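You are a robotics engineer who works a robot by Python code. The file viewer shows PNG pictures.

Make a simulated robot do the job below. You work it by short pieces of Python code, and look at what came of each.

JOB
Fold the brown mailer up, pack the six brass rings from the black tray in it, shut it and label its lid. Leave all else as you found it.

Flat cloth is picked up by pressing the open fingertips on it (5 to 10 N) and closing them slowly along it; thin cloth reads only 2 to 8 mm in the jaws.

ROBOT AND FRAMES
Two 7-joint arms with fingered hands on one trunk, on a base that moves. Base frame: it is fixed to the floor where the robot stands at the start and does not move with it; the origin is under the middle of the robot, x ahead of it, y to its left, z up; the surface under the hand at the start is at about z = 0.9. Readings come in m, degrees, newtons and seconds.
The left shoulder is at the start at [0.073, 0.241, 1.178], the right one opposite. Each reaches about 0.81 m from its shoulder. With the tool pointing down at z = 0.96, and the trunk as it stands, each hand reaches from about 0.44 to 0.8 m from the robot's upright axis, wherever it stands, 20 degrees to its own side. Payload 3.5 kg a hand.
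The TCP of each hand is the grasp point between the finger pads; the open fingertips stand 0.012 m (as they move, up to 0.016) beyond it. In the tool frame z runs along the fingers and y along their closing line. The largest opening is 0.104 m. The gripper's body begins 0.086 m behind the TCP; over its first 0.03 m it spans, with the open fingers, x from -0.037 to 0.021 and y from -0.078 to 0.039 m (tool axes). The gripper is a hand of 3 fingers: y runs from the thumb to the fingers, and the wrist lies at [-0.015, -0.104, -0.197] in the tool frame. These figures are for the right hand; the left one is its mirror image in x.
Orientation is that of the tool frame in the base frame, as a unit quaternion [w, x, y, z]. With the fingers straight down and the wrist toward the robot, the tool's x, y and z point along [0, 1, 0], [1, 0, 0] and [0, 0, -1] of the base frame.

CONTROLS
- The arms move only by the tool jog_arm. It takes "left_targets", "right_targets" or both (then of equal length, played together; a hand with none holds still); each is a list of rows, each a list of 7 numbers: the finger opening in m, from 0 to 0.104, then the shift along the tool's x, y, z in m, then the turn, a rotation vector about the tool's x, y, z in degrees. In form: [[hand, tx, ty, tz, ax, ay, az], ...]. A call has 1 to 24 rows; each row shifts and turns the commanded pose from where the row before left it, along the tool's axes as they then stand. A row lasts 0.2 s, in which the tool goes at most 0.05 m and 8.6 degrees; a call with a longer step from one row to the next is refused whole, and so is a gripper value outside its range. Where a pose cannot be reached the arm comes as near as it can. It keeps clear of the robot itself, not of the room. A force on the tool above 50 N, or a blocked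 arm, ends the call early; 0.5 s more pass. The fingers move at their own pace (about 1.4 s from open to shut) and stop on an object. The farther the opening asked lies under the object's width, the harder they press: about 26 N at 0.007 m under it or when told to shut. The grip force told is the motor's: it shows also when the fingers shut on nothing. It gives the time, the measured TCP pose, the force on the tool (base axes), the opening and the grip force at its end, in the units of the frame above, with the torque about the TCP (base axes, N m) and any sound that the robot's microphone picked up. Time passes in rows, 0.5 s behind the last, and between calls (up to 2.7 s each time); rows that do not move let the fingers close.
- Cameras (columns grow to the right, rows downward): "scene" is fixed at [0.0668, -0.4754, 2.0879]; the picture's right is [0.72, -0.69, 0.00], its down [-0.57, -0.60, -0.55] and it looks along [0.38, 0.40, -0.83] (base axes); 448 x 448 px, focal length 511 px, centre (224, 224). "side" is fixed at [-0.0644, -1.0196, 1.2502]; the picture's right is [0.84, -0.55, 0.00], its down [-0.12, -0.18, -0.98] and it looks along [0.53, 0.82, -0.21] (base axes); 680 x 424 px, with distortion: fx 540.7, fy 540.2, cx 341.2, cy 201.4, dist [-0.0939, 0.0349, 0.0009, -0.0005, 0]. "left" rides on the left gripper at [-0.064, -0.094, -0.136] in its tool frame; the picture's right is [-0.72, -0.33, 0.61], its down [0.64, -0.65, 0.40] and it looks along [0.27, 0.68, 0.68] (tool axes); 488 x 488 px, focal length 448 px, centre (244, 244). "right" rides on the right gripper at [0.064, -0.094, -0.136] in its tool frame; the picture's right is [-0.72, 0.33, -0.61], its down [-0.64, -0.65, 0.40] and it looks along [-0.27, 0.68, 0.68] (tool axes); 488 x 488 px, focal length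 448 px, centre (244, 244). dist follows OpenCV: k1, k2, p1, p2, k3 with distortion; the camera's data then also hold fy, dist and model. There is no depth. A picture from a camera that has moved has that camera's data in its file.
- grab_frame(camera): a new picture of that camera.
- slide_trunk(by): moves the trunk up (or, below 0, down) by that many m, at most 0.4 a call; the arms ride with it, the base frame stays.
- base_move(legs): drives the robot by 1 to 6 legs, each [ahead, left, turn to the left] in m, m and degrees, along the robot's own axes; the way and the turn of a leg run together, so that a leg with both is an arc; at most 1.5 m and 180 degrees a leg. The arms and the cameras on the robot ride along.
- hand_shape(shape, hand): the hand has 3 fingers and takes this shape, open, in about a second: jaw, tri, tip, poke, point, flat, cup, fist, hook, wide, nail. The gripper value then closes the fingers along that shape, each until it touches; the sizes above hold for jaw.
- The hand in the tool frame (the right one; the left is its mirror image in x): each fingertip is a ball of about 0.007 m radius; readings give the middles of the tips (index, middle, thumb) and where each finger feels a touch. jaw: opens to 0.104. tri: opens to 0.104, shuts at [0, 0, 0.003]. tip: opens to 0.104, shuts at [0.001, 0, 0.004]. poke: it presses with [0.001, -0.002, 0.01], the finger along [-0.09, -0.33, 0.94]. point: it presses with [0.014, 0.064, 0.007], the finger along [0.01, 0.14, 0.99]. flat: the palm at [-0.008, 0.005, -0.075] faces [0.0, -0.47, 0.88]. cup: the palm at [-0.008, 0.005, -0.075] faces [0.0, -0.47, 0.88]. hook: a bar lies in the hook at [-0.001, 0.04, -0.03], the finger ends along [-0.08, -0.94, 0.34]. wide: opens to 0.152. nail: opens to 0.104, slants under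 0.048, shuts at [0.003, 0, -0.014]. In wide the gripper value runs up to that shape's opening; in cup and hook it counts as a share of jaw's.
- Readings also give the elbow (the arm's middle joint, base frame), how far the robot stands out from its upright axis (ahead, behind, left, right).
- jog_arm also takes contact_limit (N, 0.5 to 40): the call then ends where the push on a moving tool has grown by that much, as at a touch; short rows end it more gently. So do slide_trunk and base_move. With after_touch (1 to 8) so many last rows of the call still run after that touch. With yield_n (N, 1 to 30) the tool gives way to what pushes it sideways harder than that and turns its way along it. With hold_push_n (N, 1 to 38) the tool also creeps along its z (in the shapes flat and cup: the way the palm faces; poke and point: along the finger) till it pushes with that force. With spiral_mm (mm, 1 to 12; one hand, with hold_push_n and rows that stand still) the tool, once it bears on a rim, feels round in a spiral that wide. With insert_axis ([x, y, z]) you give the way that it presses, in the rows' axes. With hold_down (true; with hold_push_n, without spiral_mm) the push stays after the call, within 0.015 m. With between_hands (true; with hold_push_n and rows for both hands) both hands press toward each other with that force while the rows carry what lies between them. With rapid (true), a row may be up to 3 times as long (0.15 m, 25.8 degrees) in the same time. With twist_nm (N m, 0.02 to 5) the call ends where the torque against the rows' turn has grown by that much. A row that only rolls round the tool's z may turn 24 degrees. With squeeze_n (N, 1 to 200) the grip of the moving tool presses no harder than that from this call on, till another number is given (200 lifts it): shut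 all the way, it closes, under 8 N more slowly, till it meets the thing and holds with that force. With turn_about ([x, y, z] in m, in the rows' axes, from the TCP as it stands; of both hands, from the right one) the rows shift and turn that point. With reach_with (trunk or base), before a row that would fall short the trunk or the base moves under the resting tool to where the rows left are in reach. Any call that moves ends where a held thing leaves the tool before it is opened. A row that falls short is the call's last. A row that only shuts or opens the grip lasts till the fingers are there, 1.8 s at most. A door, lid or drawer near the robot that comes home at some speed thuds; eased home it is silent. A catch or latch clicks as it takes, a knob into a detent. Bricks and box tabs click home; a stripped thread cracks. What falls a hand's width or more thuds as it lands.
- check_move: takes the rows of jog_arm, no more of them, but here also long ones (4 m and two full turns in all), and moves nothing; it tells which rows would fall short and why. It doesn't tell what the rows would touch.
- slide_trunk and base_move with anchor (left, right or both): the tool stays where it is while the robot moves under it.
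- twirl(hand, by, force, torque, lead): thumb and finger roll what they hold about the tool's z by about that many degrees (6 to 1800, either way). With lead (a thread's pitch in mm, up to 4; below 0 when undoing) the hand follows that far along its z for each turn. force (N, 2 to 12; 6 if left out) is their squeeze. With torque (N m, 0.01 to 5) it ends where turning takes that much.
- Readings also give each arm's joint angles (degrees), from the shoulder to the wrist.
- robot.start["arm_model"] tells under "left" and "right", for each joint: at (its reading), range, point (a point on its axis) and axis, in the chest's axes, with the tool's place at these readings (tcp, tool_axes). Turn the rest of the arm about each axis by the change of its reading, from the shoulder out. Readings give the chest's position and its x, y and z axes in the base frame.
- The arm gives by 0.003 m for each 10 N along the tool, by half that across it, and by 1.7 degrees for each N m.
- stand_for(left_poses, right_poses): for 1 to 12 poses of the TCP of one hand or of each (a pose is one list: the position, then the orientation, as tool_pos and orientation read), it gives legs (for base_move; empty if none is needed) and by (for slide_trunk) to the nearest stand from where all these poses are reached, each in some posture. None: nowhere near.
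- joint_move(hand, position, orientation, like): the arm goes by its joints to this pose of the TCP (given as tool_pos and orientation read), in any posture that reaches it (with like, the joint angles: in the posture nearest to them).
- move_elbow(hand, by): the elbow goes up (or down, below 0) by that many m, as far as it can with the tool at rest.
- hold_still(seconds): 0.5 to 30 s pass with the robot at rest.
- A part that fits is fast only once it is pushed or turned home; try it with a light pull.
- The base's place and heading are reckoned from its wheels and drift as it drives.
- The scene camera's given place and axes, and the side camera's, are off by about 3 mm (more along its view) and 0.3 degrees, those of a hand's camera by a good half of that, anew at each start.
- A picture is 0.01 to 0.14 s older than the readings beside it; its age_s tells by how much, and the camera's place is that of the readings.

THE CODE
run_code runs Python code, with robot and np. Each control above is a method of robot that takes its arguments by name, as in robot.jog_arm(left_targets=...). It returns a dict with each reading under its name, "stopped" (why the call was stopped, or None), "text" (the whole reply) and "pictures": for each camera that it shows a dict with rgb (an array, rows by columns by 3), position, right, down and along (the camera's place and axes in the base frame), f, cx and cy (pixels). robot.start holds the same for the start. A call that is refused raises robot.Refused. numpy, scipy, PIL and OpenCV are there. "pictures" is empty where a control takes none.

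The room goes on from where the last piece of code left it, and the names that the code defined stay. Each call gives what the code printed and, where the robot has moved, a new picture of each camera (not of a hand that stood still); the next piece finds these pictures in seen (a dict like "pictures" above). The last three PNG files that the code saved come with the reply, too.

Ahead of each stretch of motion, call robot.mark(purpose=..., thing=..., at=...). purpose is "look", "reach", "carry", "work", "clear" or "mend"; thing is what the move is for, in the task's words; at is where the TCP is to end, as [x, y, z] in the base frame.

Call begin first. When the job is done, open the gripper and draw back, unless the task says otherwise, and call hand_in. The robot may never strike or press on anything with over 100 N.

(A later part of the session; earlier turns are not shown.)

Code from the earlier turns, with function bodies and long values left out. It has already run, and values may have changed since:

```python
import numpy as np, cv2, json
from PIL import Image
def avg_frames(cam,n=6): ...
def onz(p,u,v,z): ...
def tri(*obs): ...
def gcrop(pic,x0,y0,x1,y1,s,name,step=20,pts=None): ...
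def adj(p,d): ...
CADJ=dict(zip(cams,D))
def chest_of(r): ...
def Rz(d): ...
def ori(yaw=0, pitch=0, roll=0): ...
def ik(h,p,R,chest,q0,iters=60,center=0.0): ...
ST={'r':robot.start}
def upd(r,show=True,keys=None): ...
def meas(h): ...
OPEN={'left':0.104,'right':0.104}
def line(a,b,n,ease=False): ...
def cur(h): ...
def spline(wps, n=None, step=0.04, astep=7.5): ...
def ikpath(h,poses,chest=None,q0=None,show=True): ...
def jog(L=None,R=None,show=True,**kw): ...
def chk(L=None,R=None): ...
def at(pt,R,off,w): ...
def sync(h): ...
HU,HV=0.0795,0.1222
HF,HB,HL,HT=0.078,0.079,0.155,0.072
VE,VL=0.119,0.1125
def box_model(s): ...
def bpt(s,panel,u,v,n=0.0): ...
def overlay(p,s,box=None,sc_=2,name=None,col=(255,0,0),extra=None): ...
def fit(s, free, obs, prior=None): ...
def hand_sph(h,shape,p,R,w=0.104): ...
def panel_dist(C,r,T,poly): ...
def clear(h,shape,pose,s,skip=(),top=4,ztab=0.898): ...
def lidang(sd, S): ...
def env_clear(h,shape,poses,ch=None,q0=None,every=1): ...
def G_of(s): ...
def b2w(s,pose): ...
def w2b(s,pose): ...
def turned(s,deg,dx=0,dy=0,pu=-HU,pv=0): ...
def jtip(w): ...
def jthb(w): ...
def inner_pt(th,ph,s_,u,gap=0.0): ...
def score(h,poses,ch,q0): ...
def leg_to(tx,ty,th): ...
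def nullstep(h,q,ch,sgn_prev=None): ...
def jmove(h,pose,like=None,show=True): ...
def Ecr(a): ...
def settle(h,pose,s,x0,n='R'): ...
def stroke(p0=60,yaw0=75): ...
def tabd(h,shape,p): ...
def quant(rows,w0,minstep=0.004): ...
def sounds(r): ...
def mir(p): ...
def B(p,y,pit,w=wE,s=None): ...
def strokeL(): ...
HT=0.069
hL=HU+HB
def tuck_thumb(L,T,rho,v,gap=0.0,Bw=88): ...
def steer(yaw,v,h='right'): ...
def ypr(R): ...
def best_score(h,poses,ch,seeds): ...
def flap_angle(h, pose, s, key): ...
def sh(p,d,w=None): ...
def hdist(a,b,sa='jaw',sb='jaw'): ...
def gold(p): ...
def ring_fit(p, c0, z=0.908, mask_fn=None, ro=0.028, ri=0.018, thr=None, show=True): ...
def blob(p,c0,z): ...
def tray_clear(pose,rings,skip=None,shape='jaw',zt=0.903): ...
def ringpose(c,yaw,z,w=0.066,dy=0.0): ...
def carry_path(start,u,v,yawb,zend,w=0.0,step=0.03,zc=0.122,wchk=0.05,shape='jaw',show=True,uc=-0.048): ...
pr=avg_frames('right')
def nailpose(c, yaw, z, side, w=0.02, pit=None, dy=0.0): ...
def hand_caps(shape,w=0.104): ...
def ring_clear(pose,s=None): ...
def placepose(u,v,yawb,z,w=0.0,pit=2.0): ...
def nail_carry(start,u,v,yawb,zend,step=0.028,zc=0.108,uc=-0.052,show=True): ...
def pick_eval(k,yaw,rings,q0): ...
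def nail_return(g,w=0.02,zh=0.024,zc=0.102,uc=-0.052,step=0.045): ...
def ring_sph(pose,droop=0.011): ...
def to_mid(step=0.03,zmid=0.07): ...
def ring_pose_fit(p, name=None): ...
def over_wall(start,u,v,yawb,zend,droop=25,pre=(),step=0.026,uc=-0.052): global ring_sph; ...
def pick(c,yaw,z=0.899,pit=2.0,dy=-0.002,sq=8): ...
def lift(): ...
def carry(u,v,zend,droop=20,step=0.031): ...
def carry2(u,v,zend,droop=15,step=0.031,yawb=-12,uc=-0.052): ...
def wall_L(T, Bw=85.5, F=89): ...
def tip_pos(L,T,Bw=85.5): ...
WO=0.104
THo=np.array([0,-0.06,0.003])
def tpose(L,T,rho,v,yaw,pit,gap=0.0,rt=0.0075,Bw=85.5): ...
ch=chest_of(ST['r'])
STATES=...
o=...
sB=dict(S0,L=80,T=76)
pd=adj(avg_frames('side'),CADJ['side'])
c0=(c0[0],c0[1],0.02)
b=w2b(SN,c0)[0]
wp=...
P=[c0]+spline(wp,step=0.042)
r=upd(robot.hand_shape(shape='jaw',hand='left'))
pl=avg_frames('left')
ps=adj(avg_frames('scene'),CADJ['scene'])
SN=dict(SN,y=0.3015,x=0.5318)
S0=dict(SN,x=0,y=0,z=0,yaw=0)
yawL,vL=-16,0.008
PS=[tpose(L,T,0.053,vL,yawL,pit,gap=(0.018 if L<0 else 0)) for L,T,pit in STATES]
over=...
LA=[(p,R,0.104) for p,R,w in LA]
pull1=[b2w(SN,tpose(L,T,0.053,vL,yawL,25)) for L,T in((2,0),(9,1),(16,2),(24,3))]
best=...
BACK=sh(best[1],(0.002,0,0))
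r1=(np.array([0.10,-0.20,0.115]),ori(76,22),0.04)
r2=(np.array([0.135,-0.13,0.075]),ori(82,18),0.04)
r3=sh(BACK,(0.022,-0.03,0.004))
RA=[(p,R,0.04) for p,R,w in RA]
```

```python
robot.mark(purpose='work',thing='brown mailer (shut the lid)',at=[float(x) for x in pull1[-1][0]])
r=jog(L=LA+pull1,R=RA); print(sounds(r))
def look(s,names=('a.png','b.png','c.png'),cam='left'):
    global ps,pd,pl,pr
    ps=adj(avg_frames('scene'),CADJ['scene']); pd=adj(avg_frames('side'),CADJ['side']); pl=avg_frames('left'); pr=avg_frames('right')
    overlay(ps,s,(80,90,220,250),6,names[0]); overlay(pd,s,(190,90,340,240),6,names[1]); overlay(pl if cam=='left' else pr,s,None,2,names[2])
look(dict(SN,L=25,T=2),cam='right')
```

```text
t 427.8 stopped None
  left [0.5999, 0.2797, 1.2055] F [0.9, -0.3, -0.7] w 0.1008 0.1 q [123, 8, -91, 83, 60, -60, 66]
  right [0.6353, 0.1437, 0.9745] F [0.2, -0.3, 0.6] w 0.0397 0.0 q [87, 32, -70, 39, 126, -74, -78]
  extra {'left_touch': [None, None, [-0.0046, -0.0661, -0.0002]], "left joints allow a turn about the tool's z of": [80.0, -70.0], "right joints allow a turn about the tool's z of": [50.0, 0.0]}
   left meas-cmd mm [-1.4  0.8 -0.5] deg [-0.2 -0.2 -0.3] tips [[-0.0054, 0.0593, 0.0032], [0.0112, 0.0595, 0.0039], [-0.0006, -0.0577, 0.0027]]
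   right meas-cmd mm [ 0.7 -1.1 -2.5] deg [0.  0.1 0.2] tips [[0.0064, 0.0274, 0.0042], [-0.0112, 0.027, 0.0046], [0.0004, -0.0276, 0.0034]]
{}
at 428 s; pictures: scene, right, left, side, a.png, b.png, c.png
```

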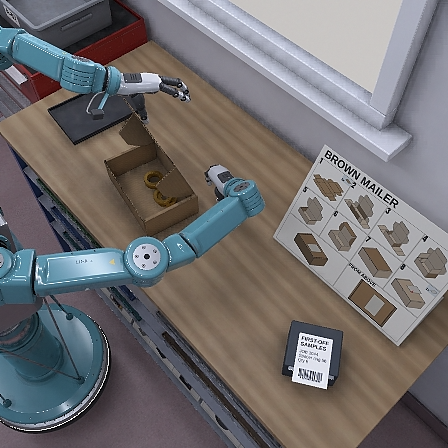

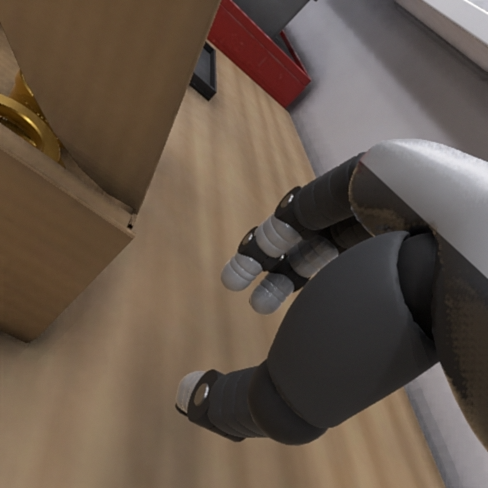

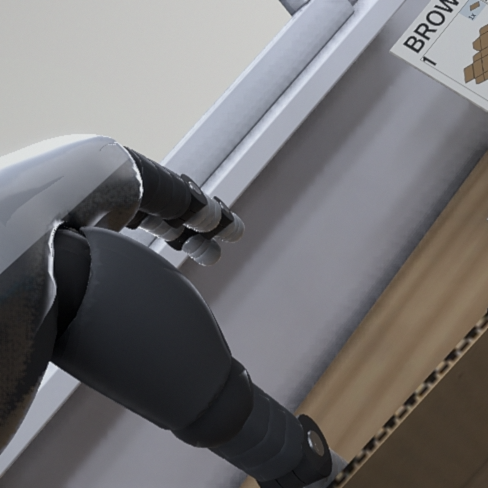

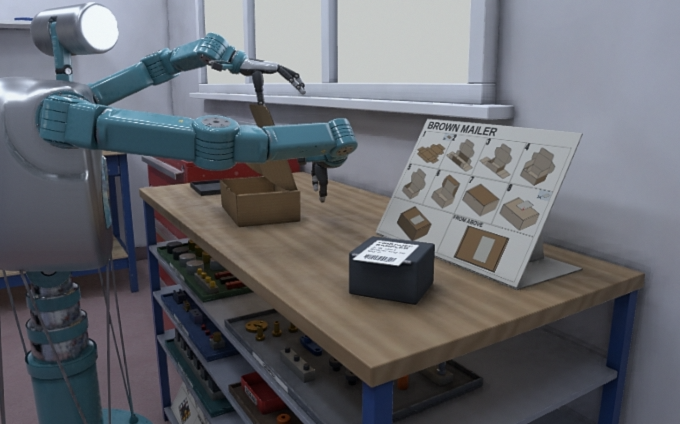

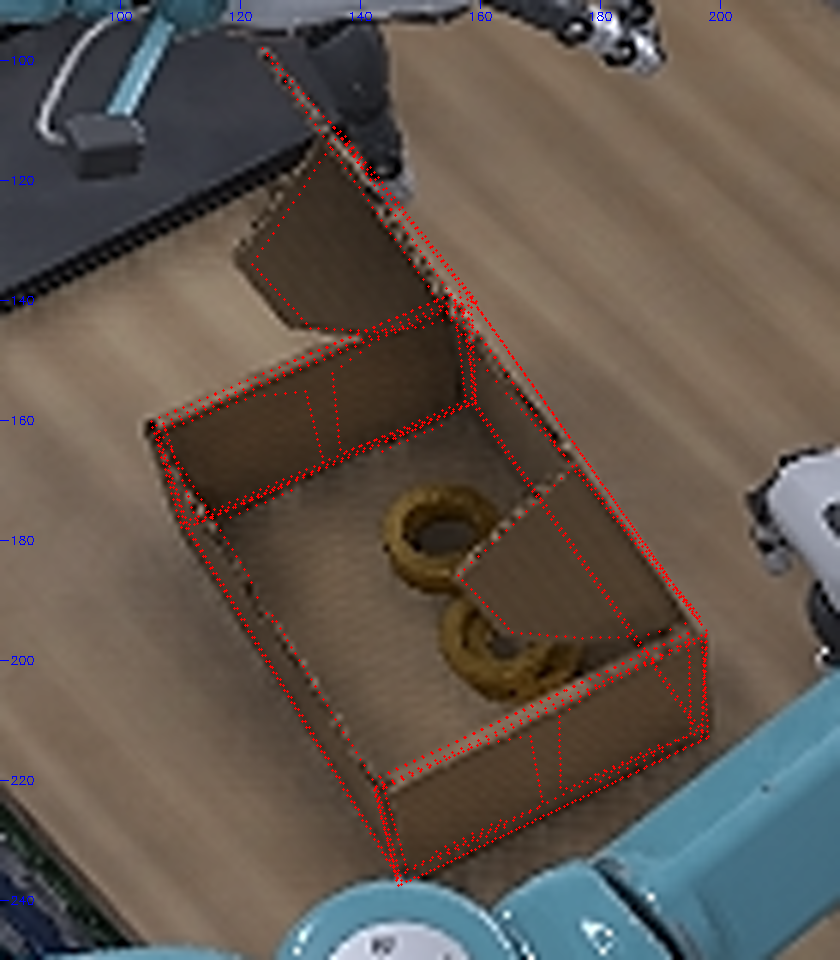

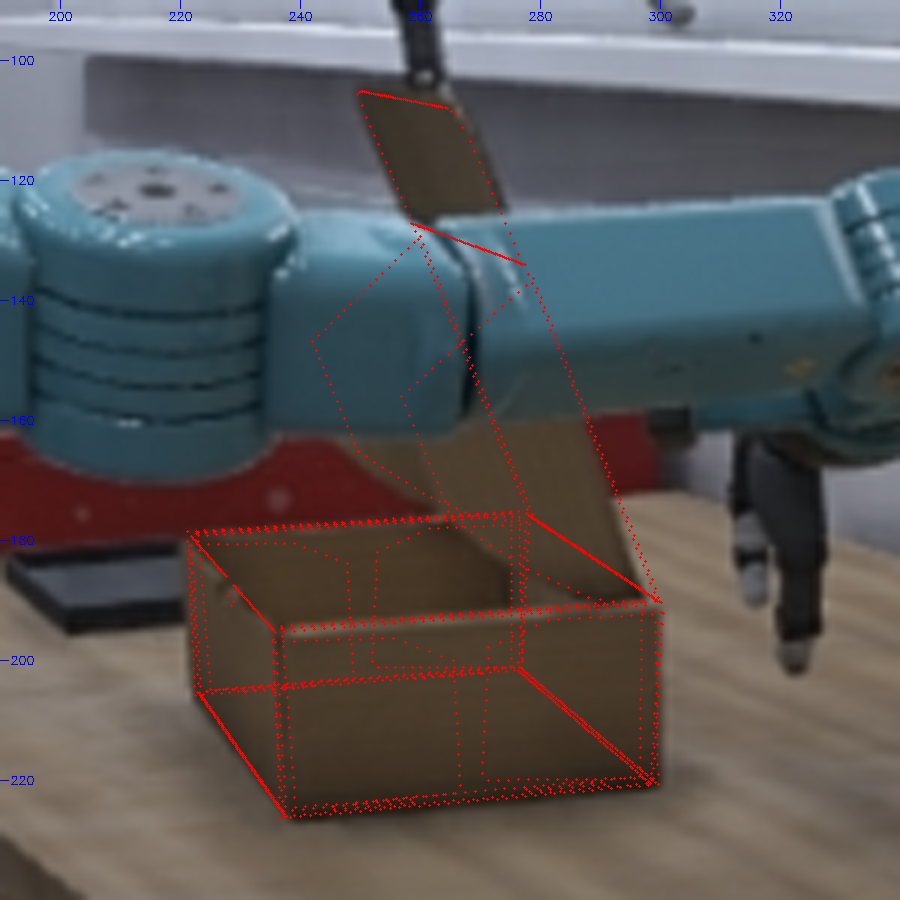

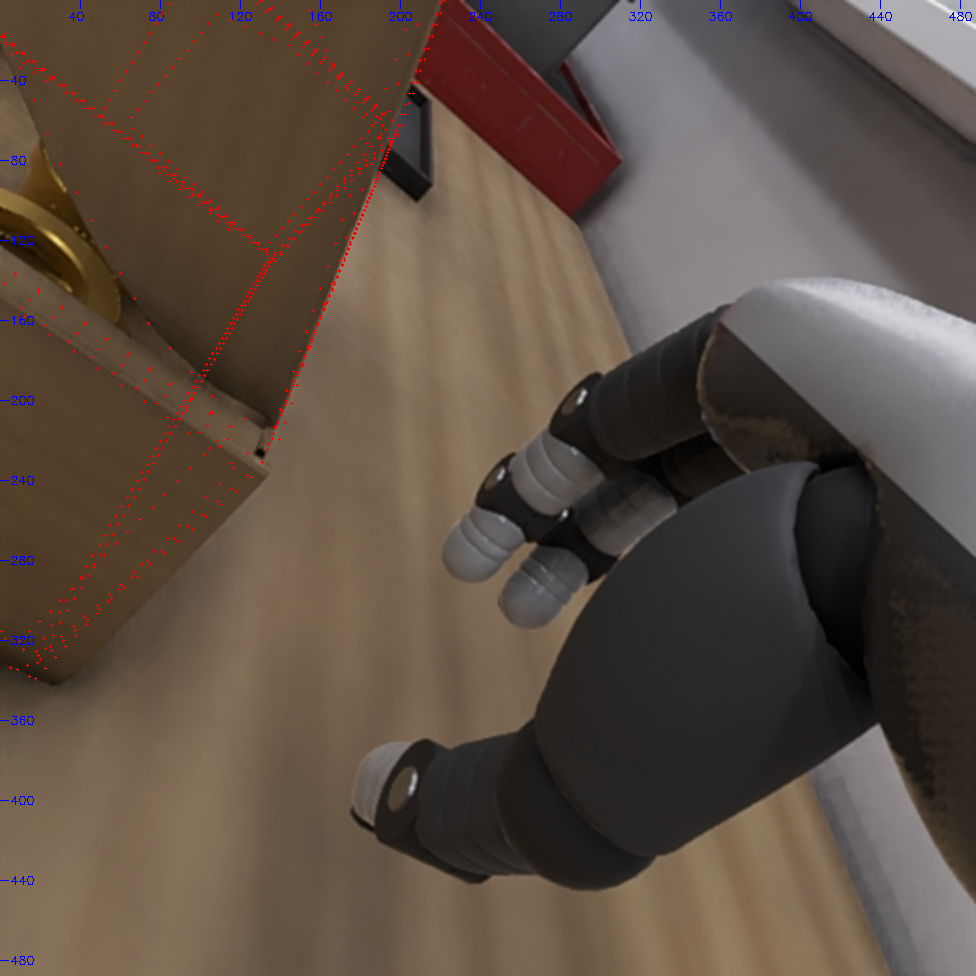

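```python
ps=adj(avg_frames('scene',16),CADJ['scene'])
im=gcrop(ps,110,105,170,165,16,None,10); im=np.clip((im.astype(float)-20)*1.6,0,255).astype(np.uint8); Image.fromarray(im).save('a.png')
obs=[(ps,'dL',hL+0.123,VL+0.0685,119.3,133),(ps,'dL',hL+0.066,VL+0.0685,128.5,144.5),(ps,'dR',hL+0.123,-VL-0.0685,156,186),(ps,'dR',hL+0.066,-VL-0.0685,164.5,195.6),(ps,'T',hL+HL+HT,0.092,124,98),(pd,'T',hL+HL+HT,0.092,250,105.5)]
s=fit(dict(SN,L=25,T=2),['L','dL','dR','B','T'],obs,prior={'B':(86.5,1.5),'T':(2,2)})
pd=adj(avg_frames('side',16),CADJ['side']); im=gcrop(pd,235,155,305,200,14,None,10); im=np.clip((im.astype(float)-20)*2.6,0,255).astype(np.uint8); Image.fromarray(im).save('b.png')
```

```text
{'L': 22.8815, 'dL': 91.1002, 'dR': 97.6874, 'B': 87.4994, 'T': 1.453} res [ 0.6 -0.2  1.1 -1.  -0.6  0.2 -0.   0.1  0.7  2.6 -0.4 -0.5  0.7 -0.3]
at 428 s; pictures: a.png, b.png
```

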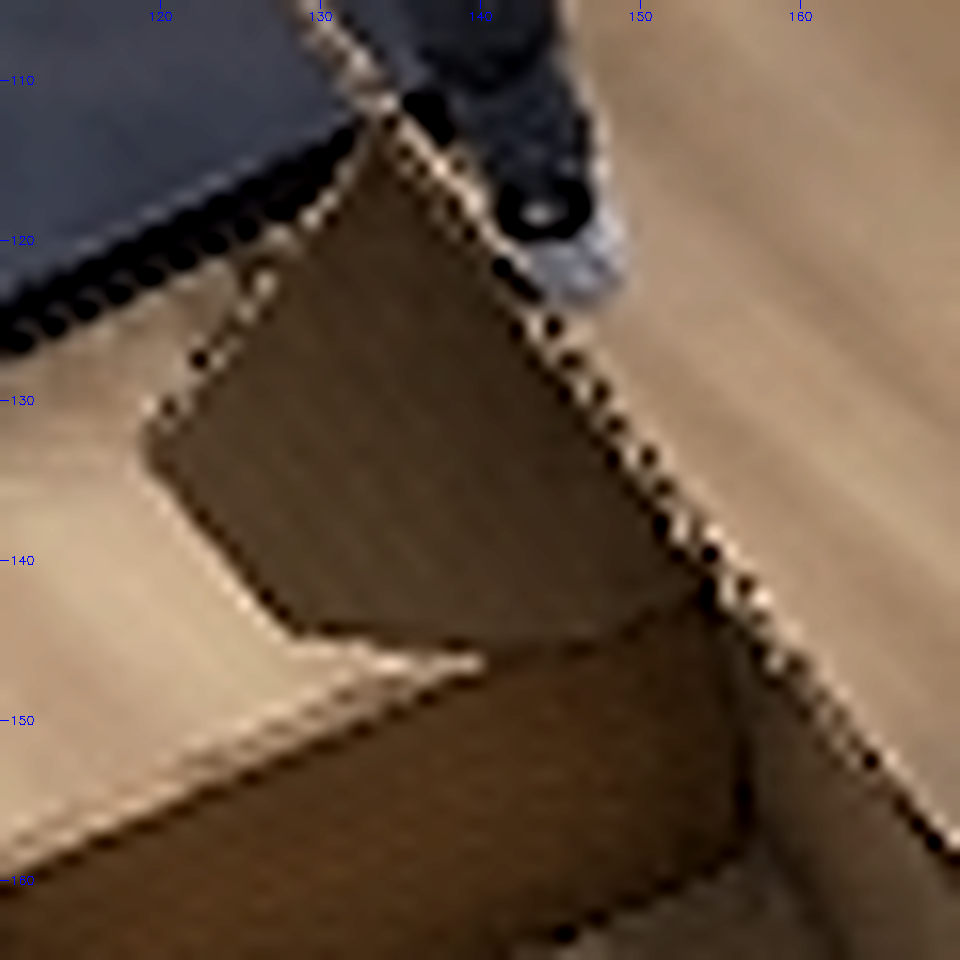

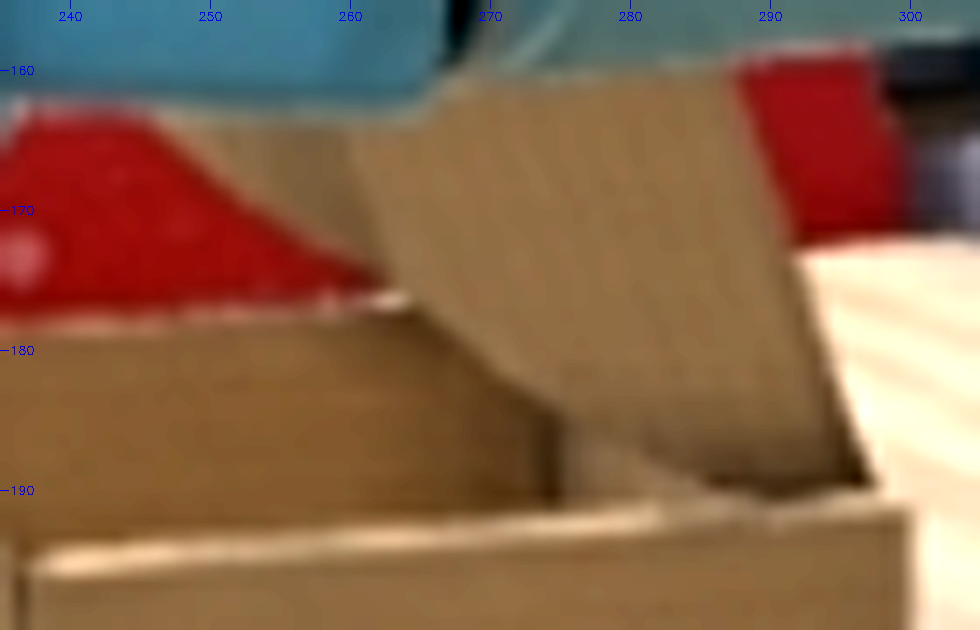

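```python
BACK2=sh(BACK,(0.002,0,0))
st=[(31,3,24),(38,3,24),(45,4,24),(52,5,24),(59,6,24),(66,6,24),(73,7,24),(80,8,24),(86,8,24),(90,9,25),(93,11,25)]
LB=[b2w(SN,tpose(L,T,0.054,vL,yawL,pit)) for L,T,pit in st]
RB=spline([cur('right'),b2w(SN,sh(r3,(0.006,-0.02,0.004))),b2w(SN,sh(BACK2,(0.012,-0.003,0))),b2w(SN,BACK2)],n=len(LB)); RB=[(p,R,0.04) for p,R,w in RB]
def arm_clear(h,pose,s,q0):
    q,e,m,pts=ik(h,pose[0],pose[1],chest_of(ST['r']),np.array(q0,float),30,0.0)
    t=np.linspace(0,1,12)[:,None]; C=np.vstack([pts[1]+(pts[3]-pts[1])*t,pts[3]+(pts[5]-pts[3])*t]); r_=np.full(24,0.055)
    return min((round(panel_dist(C,r_,T_,poly)[0].min()*1e3),k) for k,(T_,poly) in box_model(s).items() if not k.startswith('slot'))
for (L,T,_),a,b in zip(st,LB,RB):
    s=dict(SN,L=L-8,T=T); print(L,clear('right','jaw',b,s,top=1),arm_clear('right',b,s,ST['r']['right_joint angles']),hdist(a,b))
c=chk(L=LB,R=RB)
```

```text
31 [(39, 'B', 'i3')] (119, 'L') (161, 'i3', 'i1')
38 [(39, 'B', 'i3')] (108, 'L') (152, 'i3', 'i1')
45 [(38, 'B', 'th2')] (97, 'L') (145, 'i3', 'i1')
52 [(36, 'B', 'th1')] (87, 'L') (138, 'i3', 'palm')
59 [(34, 'B', 'th1')] (80, 'L') (132, 'i3', 'palm')
66 [(31, 'B', 'i2')] (75, 'L') (126, 'm3', 'palm')
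73 [(28, 'B', 'i2')] (76, 'L') (119, 'm3', 'palm')
80 [(24, 'B', 'i2')] (82, 'L') (113, 'm3', 'palm')
86 [(20, 'B', 'th1')] (86, 'L') (106, 'i3', 'cam')
90 [(16, 'B', 'th1')] (84, 'oR') (98, 'i2', 'cam')
93 [(4, 'B', 'i2')] (82, 'oR') (89, 'i2', 'cam')
every row is in reach
at 428 s; pictures: scene, side
```

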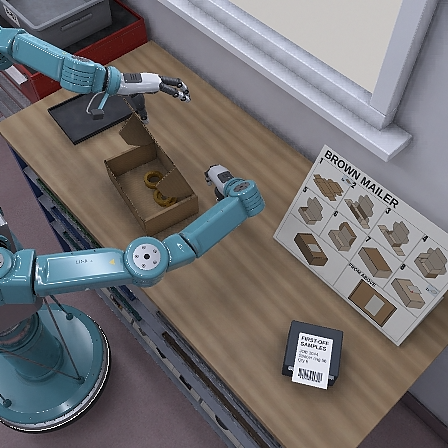

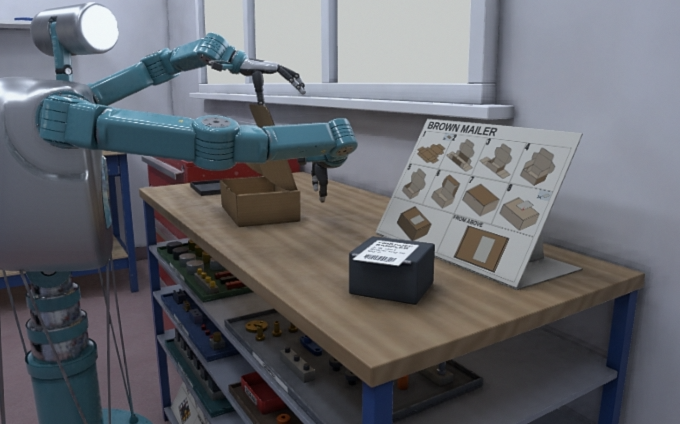

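```python
robot.mark(purpose='work',thing='brown mailer (shut the lid)',at=[float(x) for x in LB[-1][0]])
r=jog(L=LB,R=RB); print(sounds(r))
def look(s,cam='left'):
    global ps,pd,pl,pr
    ps=adj(avg_frames('scene'),CADJ['scene']); pd=adj(avg_frames('side'),CADJ['side']); pl=avg_frames('left'); pr=avg_frames('right')
    overlay(ps,s,(80,120,220,260),7,'a.png'); overlay(pd,s,(190,150,320,240),8,'b.png'); overlay(pl if cam=='left' else pr,s,None,2,'c.png')
look(dict(SN,L=90,T=10,B=88))
```

```text
t 431.3 stopped None
  left [0.4557, 0.3143, 1.0106] F [0.4, -0.7, 4.0] w 0.0914 0.0 q [109, 11, -105, 125, 28, -81, 104]
  right [0.636, 0.2837, 0.9491] F [-0.4, -0.6, 0.1] w 0.0397 0.2 q [87, 20, -77, 44, 123, -66, -71]
  extra {'left_touch': [None, None, [-0.004, -0.0588, 0.0095]], "left joints allow a turn about the tool's z of": [360.0, -80.0], "right joints allow a turn about the tool's z of": [40.0, -10.0]}
   left meas-cmd mm [-3.5  3.1 -0.8] deg [ 0.2  0.3 -0.3] tips [[-0.0054, 0.0593, 0.0032], [0.0112, 0.0595, 0.0039], [-0.001, -0.0531, 0.0016]]
   right meas-cmd mm [ 0.8 -1.3  1.8] deg [ 0.2 -0.1 -0. ] tips [[0.0064, 0.0274, 0.0042], [-0.0112, 0.027, 0.0046], [0.0004, -0.0276, 0.0034]]
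{}
at 433 s; pictures: scene, right, left, side, a.png, b.png, c.png
```

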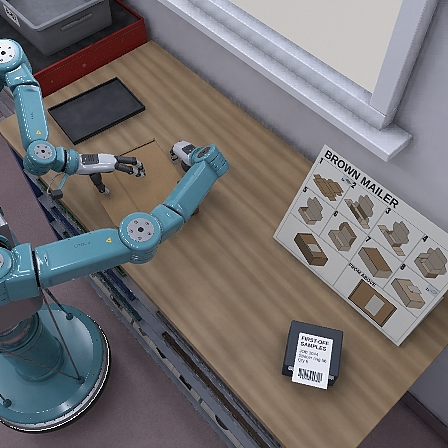

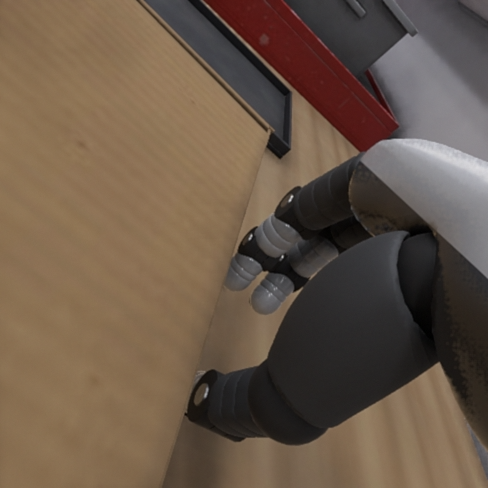

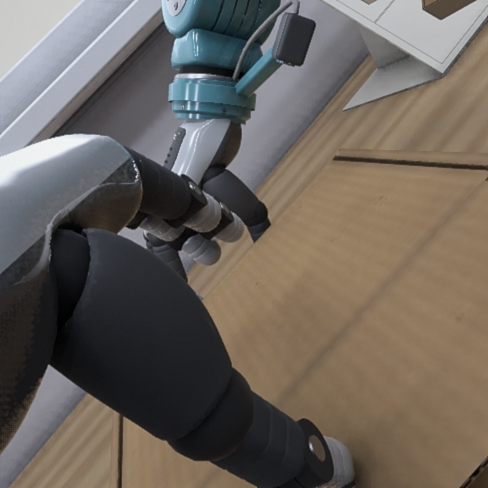

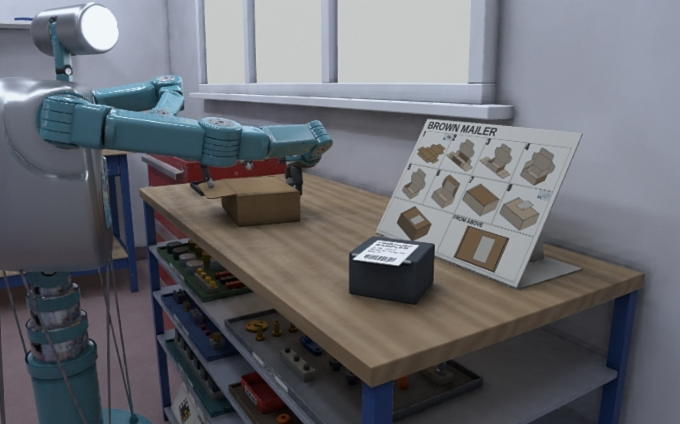

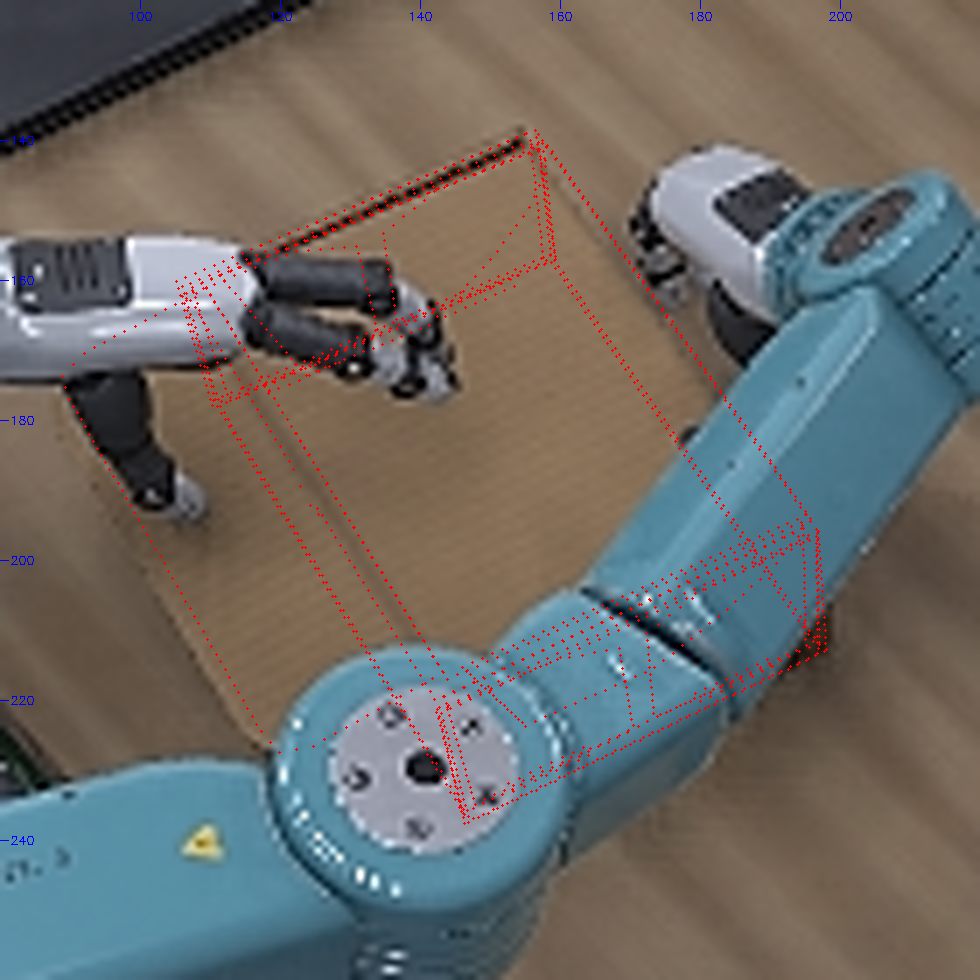

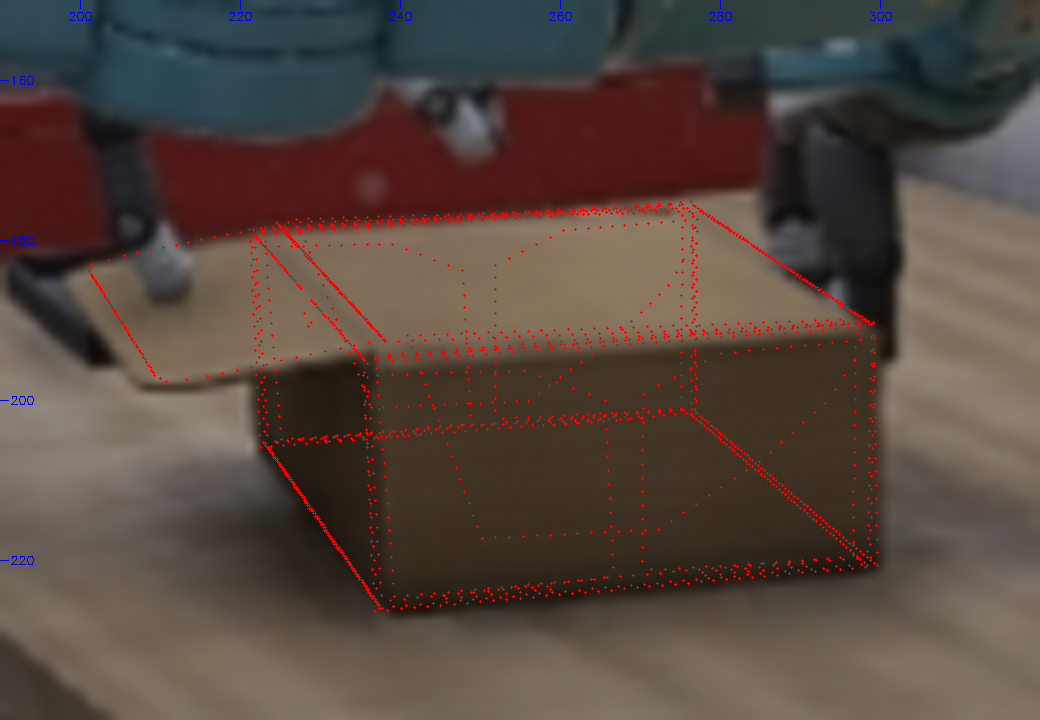

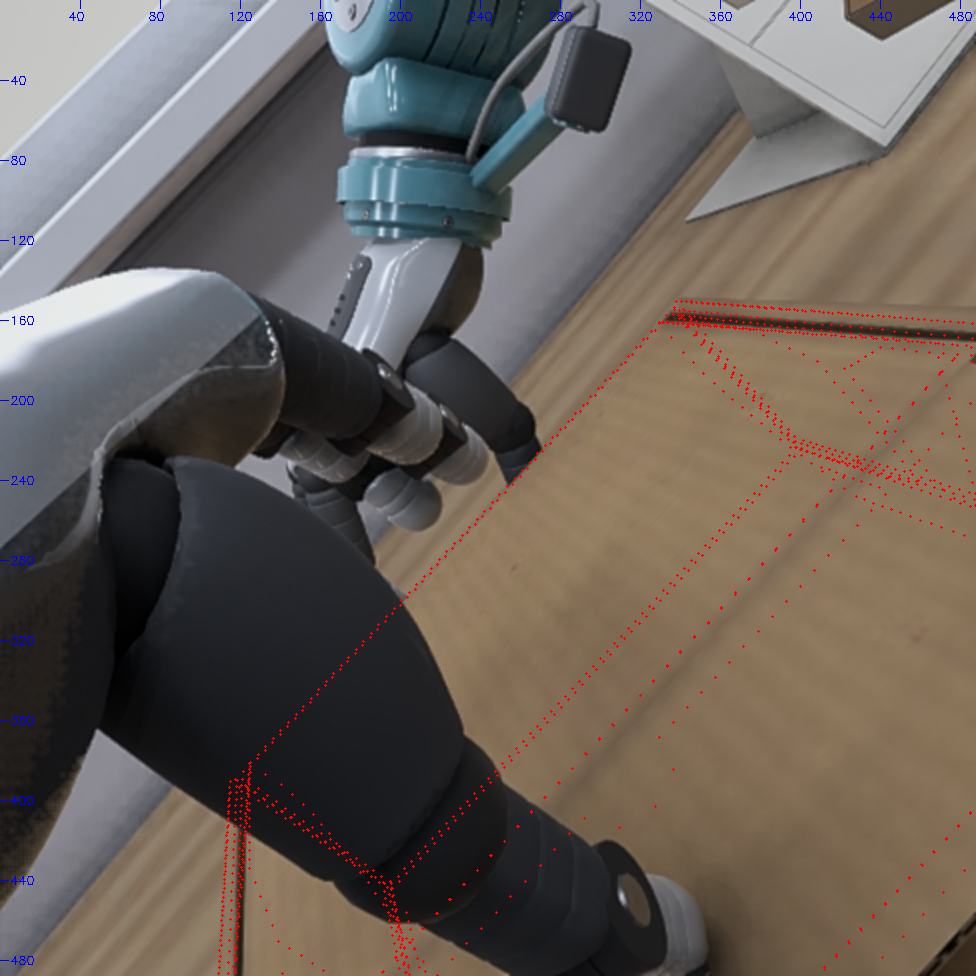

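```python
def onb(p,u,v,z): return np.round(w2b(SN,(onz(p,u,v,0.902+z),np.eye(3),0))[0],4)
im=gcrop(pl,244,130,488,488,3,None,20); im=np.clip((im.astype(float)-60)*2.2,0,255).astype(np.uint8); Image.fromarray(im).save('a.png')
print('crease',onb(pl,437,238,0.0815),onb(pl,290,395,0.0815),onb(pl,485,182,0.0815))
print('hinge',onb(pl,333,160,0.0815),onb(pl,256,241,0.0815),onb(pl,203,297,0.0815),'right cam',onb(pr,268,133,0.0815),onb(pr,200,360,0.0815),onb(pr,163,486,0.0815))
print('tip',onb(pl,486,472,0.07),onb(pl,470,487,0.07))
def thumb_b():
    p,R=meas('left'); T=p+np.array(ST['r']['left_fingertips'])@R.T; t=ST['r'].get('left_touch') or [None]*3
    f=lambda X:np.round(w2b(SN,(X,np.eye(3),0))[0],4)
    print('thumb',f(T[2]),'touch',None if t[2] is None else f(p+R@np.array(t[2])),'index',f(T[0]),'mid',f(T[1]),'F box',np.round(Rz(-SN['yaw'])@np.array(ST['r']['left_wrist_force']),1),np.round(Rz(-SN['yaw'])@np.array(ST['r']['right_wrist_force']),1))
thumb_b()
p,R=meas('right'); print([np.round(w2b(SN,(p+R@np.array(t),np.eye(3),0))[0],4) for t in ST['r']['right_fingertips']])
im=gcrop(pd,190,165,260,215,14,'b.png',10)
```

```text
crease [-0.0792 -0.0783  0.0815] [-0.0789  0.0073  0.0815] [-0.0772 -0.1083  0.0815]
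hinge [ 0.0678 -0.1098  0.0815] [ 0.0705 -0.0309  0.0815] [0.072  0.0244 0.0815] right cam [0.075  0.1049 0.0815] [ 0.079  -0.0472  0.0815] [ 0.0799 -0.0767  0.0815]
tip [-0.1467 -0.0241  0.07  ] [-0.1463 -0.0183  0.07  ]
thumb [-0.123  0.008  0.085] touch [-0.1257  0.0057  0.0754] index [-0.0255 -0.0251  0.1304] mid [-0.0204 -0.0093  0.1299] F box [ 0.5 -0.6  4. ] [-0.3 -0.7  0.1]
[array([0.0992, 0.0333, 0.0498]), array([0.1168, 0.033 , 0.0493]), array([ 0.1051, -0.0202,  0.037 ])]
at 433 s; pictures: a.png, b.png
```

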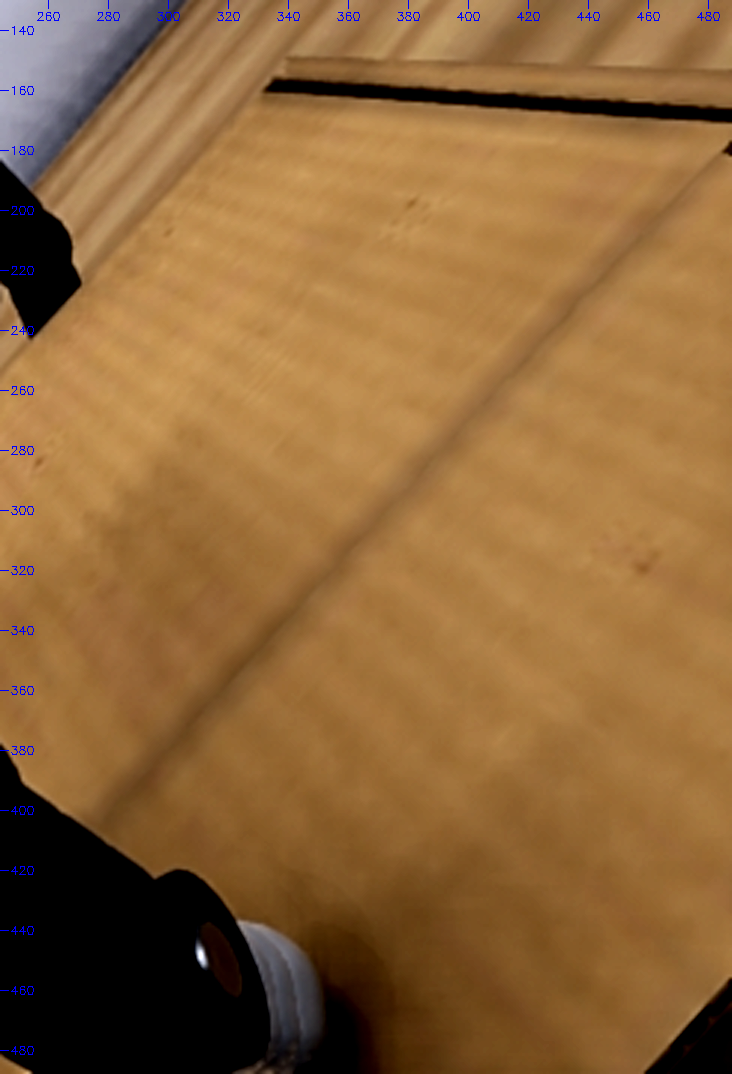

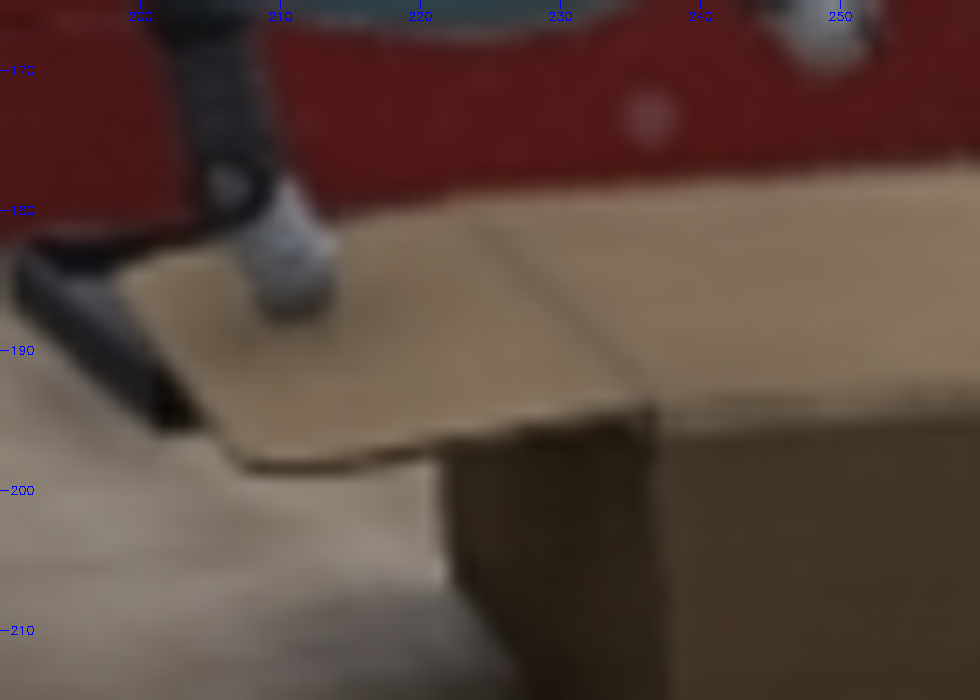

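```python
def wall_L(T,Bw=85.5,F=89):
    W=bpt(dict(S0,F=F),'F',-HU-HF,0.05,-0.0025)
    for L in np.arange(100,40,-0.1):
        M=box_model(dict(S0,B=Bw,L=L,T=T))['T'][0]; loc=np.linalg.inv(M)@np.r_[W,1]
        if loc[2]>=0: return round(L,1),round(loc[0]-hL-HL,4)
def tp(L,T,rho,pit,Bw,ty=-0.057,rt=0.0075):
    pt=bpt(dict(S0,B=Bw,L=L,T=T),'T',hL+HL+rho,vL,-0.0025-rt); return at(pt,ori(yawL,pit),np.array([-0.001,ty,0.002]),WO)
seq=[]
for T,rho,pit,ty in[(18,0.049,26,-0.053),(27,0.050,27,-0.054),(36,0.051,28,-0.055),(45,0.052,29,-0.056),(54,0.052,29.5,-0.057),(63,0.052,30,-0.058),(72,0.052,30,-0.059)]:
    L,rw=wall_L(T,90.3,89.5); p=tp(L,T,rho,pit,90.3,ty); seq.append(p)
    print(T,L,rw,np.round(p[0]+p[1]@[0,ty,0.002],4),clear('left','jaw',p,dict(S0,B=90.3,L=L,T=T),top=3,ztab=-0.003))
LC=[b2w(SN,p) for p in seq]; c=chk(L=LC)
print(np.round(w2b(SN,cur('left'))[0],4),np.round(seq[0][0],4))
```

```text
18 88.9 0.0062 [-0.125   0.009   0.0738] [(-3, 'T', 'th3'), (34, 'L', 'i3'), (40, 'F', 'th3')]
27 88.5 0.0069 [-0.1244  0.009   0.0671] [(-2, 'T', 'th3'), (28, 'L', 'i3'), (39, 'F', 'th3')]
36 88.1 0.0076 [-0.1226  0.009   0.0605] [(-2, 'T', 'th3'), (23, 'L', 'i3'), (36, 'F', 'th3')]
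45 87.5 0.0089 [-0.1196  0.009   0.0548] [(-1, 'T', 'th3'), (19, 'L', 'i3'), (32, 'F', 'th3')]
54 86.7 0.0107 [-0.115  0.009  0.051] [(-1, 'T', 'th3'), (15, 'L', 'i3'), (27, 'F', 'th3')]
63 85.5 0.0136 [-0.1096  0.009   0.0492] [(-1, 'T', 'th3'), (13, 'L', 'i3'), (21, 'F', 'th3')]
72 83.6 0.0186 [-0.104   0.009   0.0503] [(-1, 'T', 'th3'), (12, 'L', 'i3'), (14, 'F', 'th3')]
every row is in reach
[-0.0729 -0.0066  0.1094] [-0.0801 -0.0039  0.0988]
at 435 s; pictures: scene, side
```

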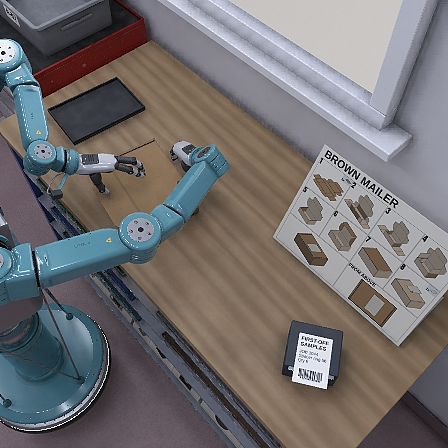

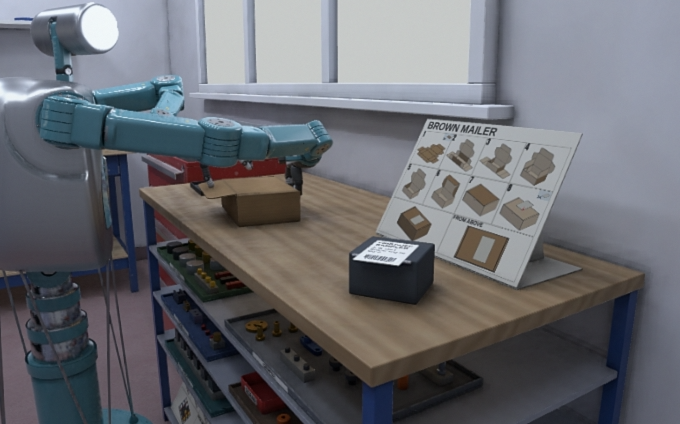

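```python
BACK3=sh(BACK2,(-0.007,0,0))
RC=line(cur('right'),b2w(SN,BACK3),3); RC=RC+[RC[-1]]*(len(LC)-3)
robot.mark(purpose='work',thing='brown mailer (fold the tuck)',at=[float(x) for x in LC[-1][0]])
r=jog(L=LC,R=RC); print(sounds(r)); thumb_b()
look(dict(SN,L=84,T=68,B=90))
```

```text
t 436.6 stopped None
  left [0.4718, 0.3092, 0.9825] F [-3.9, 0.3, 3.3] w 0.0917 0.0 q [106, 10, -111, 122, 17, -80, 108]
  right [0.6296, 0.285, 0.9473] F [3.6, -0.7, 0.3] w 0.0398 0.0 q [87, 22, -79, 48, 124, -64, -69]
  extra {'left_touch': [None, None, [0.001, -0.059, 0.0079]], 'right_touch': [[0.0142, 0.0365, -0.0198], None, None], "left joints allow a turn about the tool's z of": [360.0, -80.0], "right joints allow a turn about the tool's z of": [40.0, -10.0]}
   left meas-cmd mm [-4.5  0.1 -1.1] deg [ 0.4  1.  -0.4] tips [[-0.0054, 0.0593, 0.0032], [0.0112, 0.0595, 0.0039], [-0.0025, -0.0579, 0.0012]]
   right meas-cmd mm [ 1.2 -1.6 -0. ] deg [-0.1  0.  -0.4] tips [[0.0058, 0.0279, 0.0038], [-0.0112, 0.027, 0.0046], [0.0004, -0.0276, 0.0034]]
{}
thumb [-0.109   0.0059  0.0515] touch [-0.1058  0.0086  0.0451] index [-0.0104 -0.026   0.1064] mid [-0.0053 -0.0102  0.1058] F box [-3.9 -0.6  3.3] [3.7 0.1 0.3]
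at 438 s; pictures: scene, right, left, side, a.png, b.png, c.png
```

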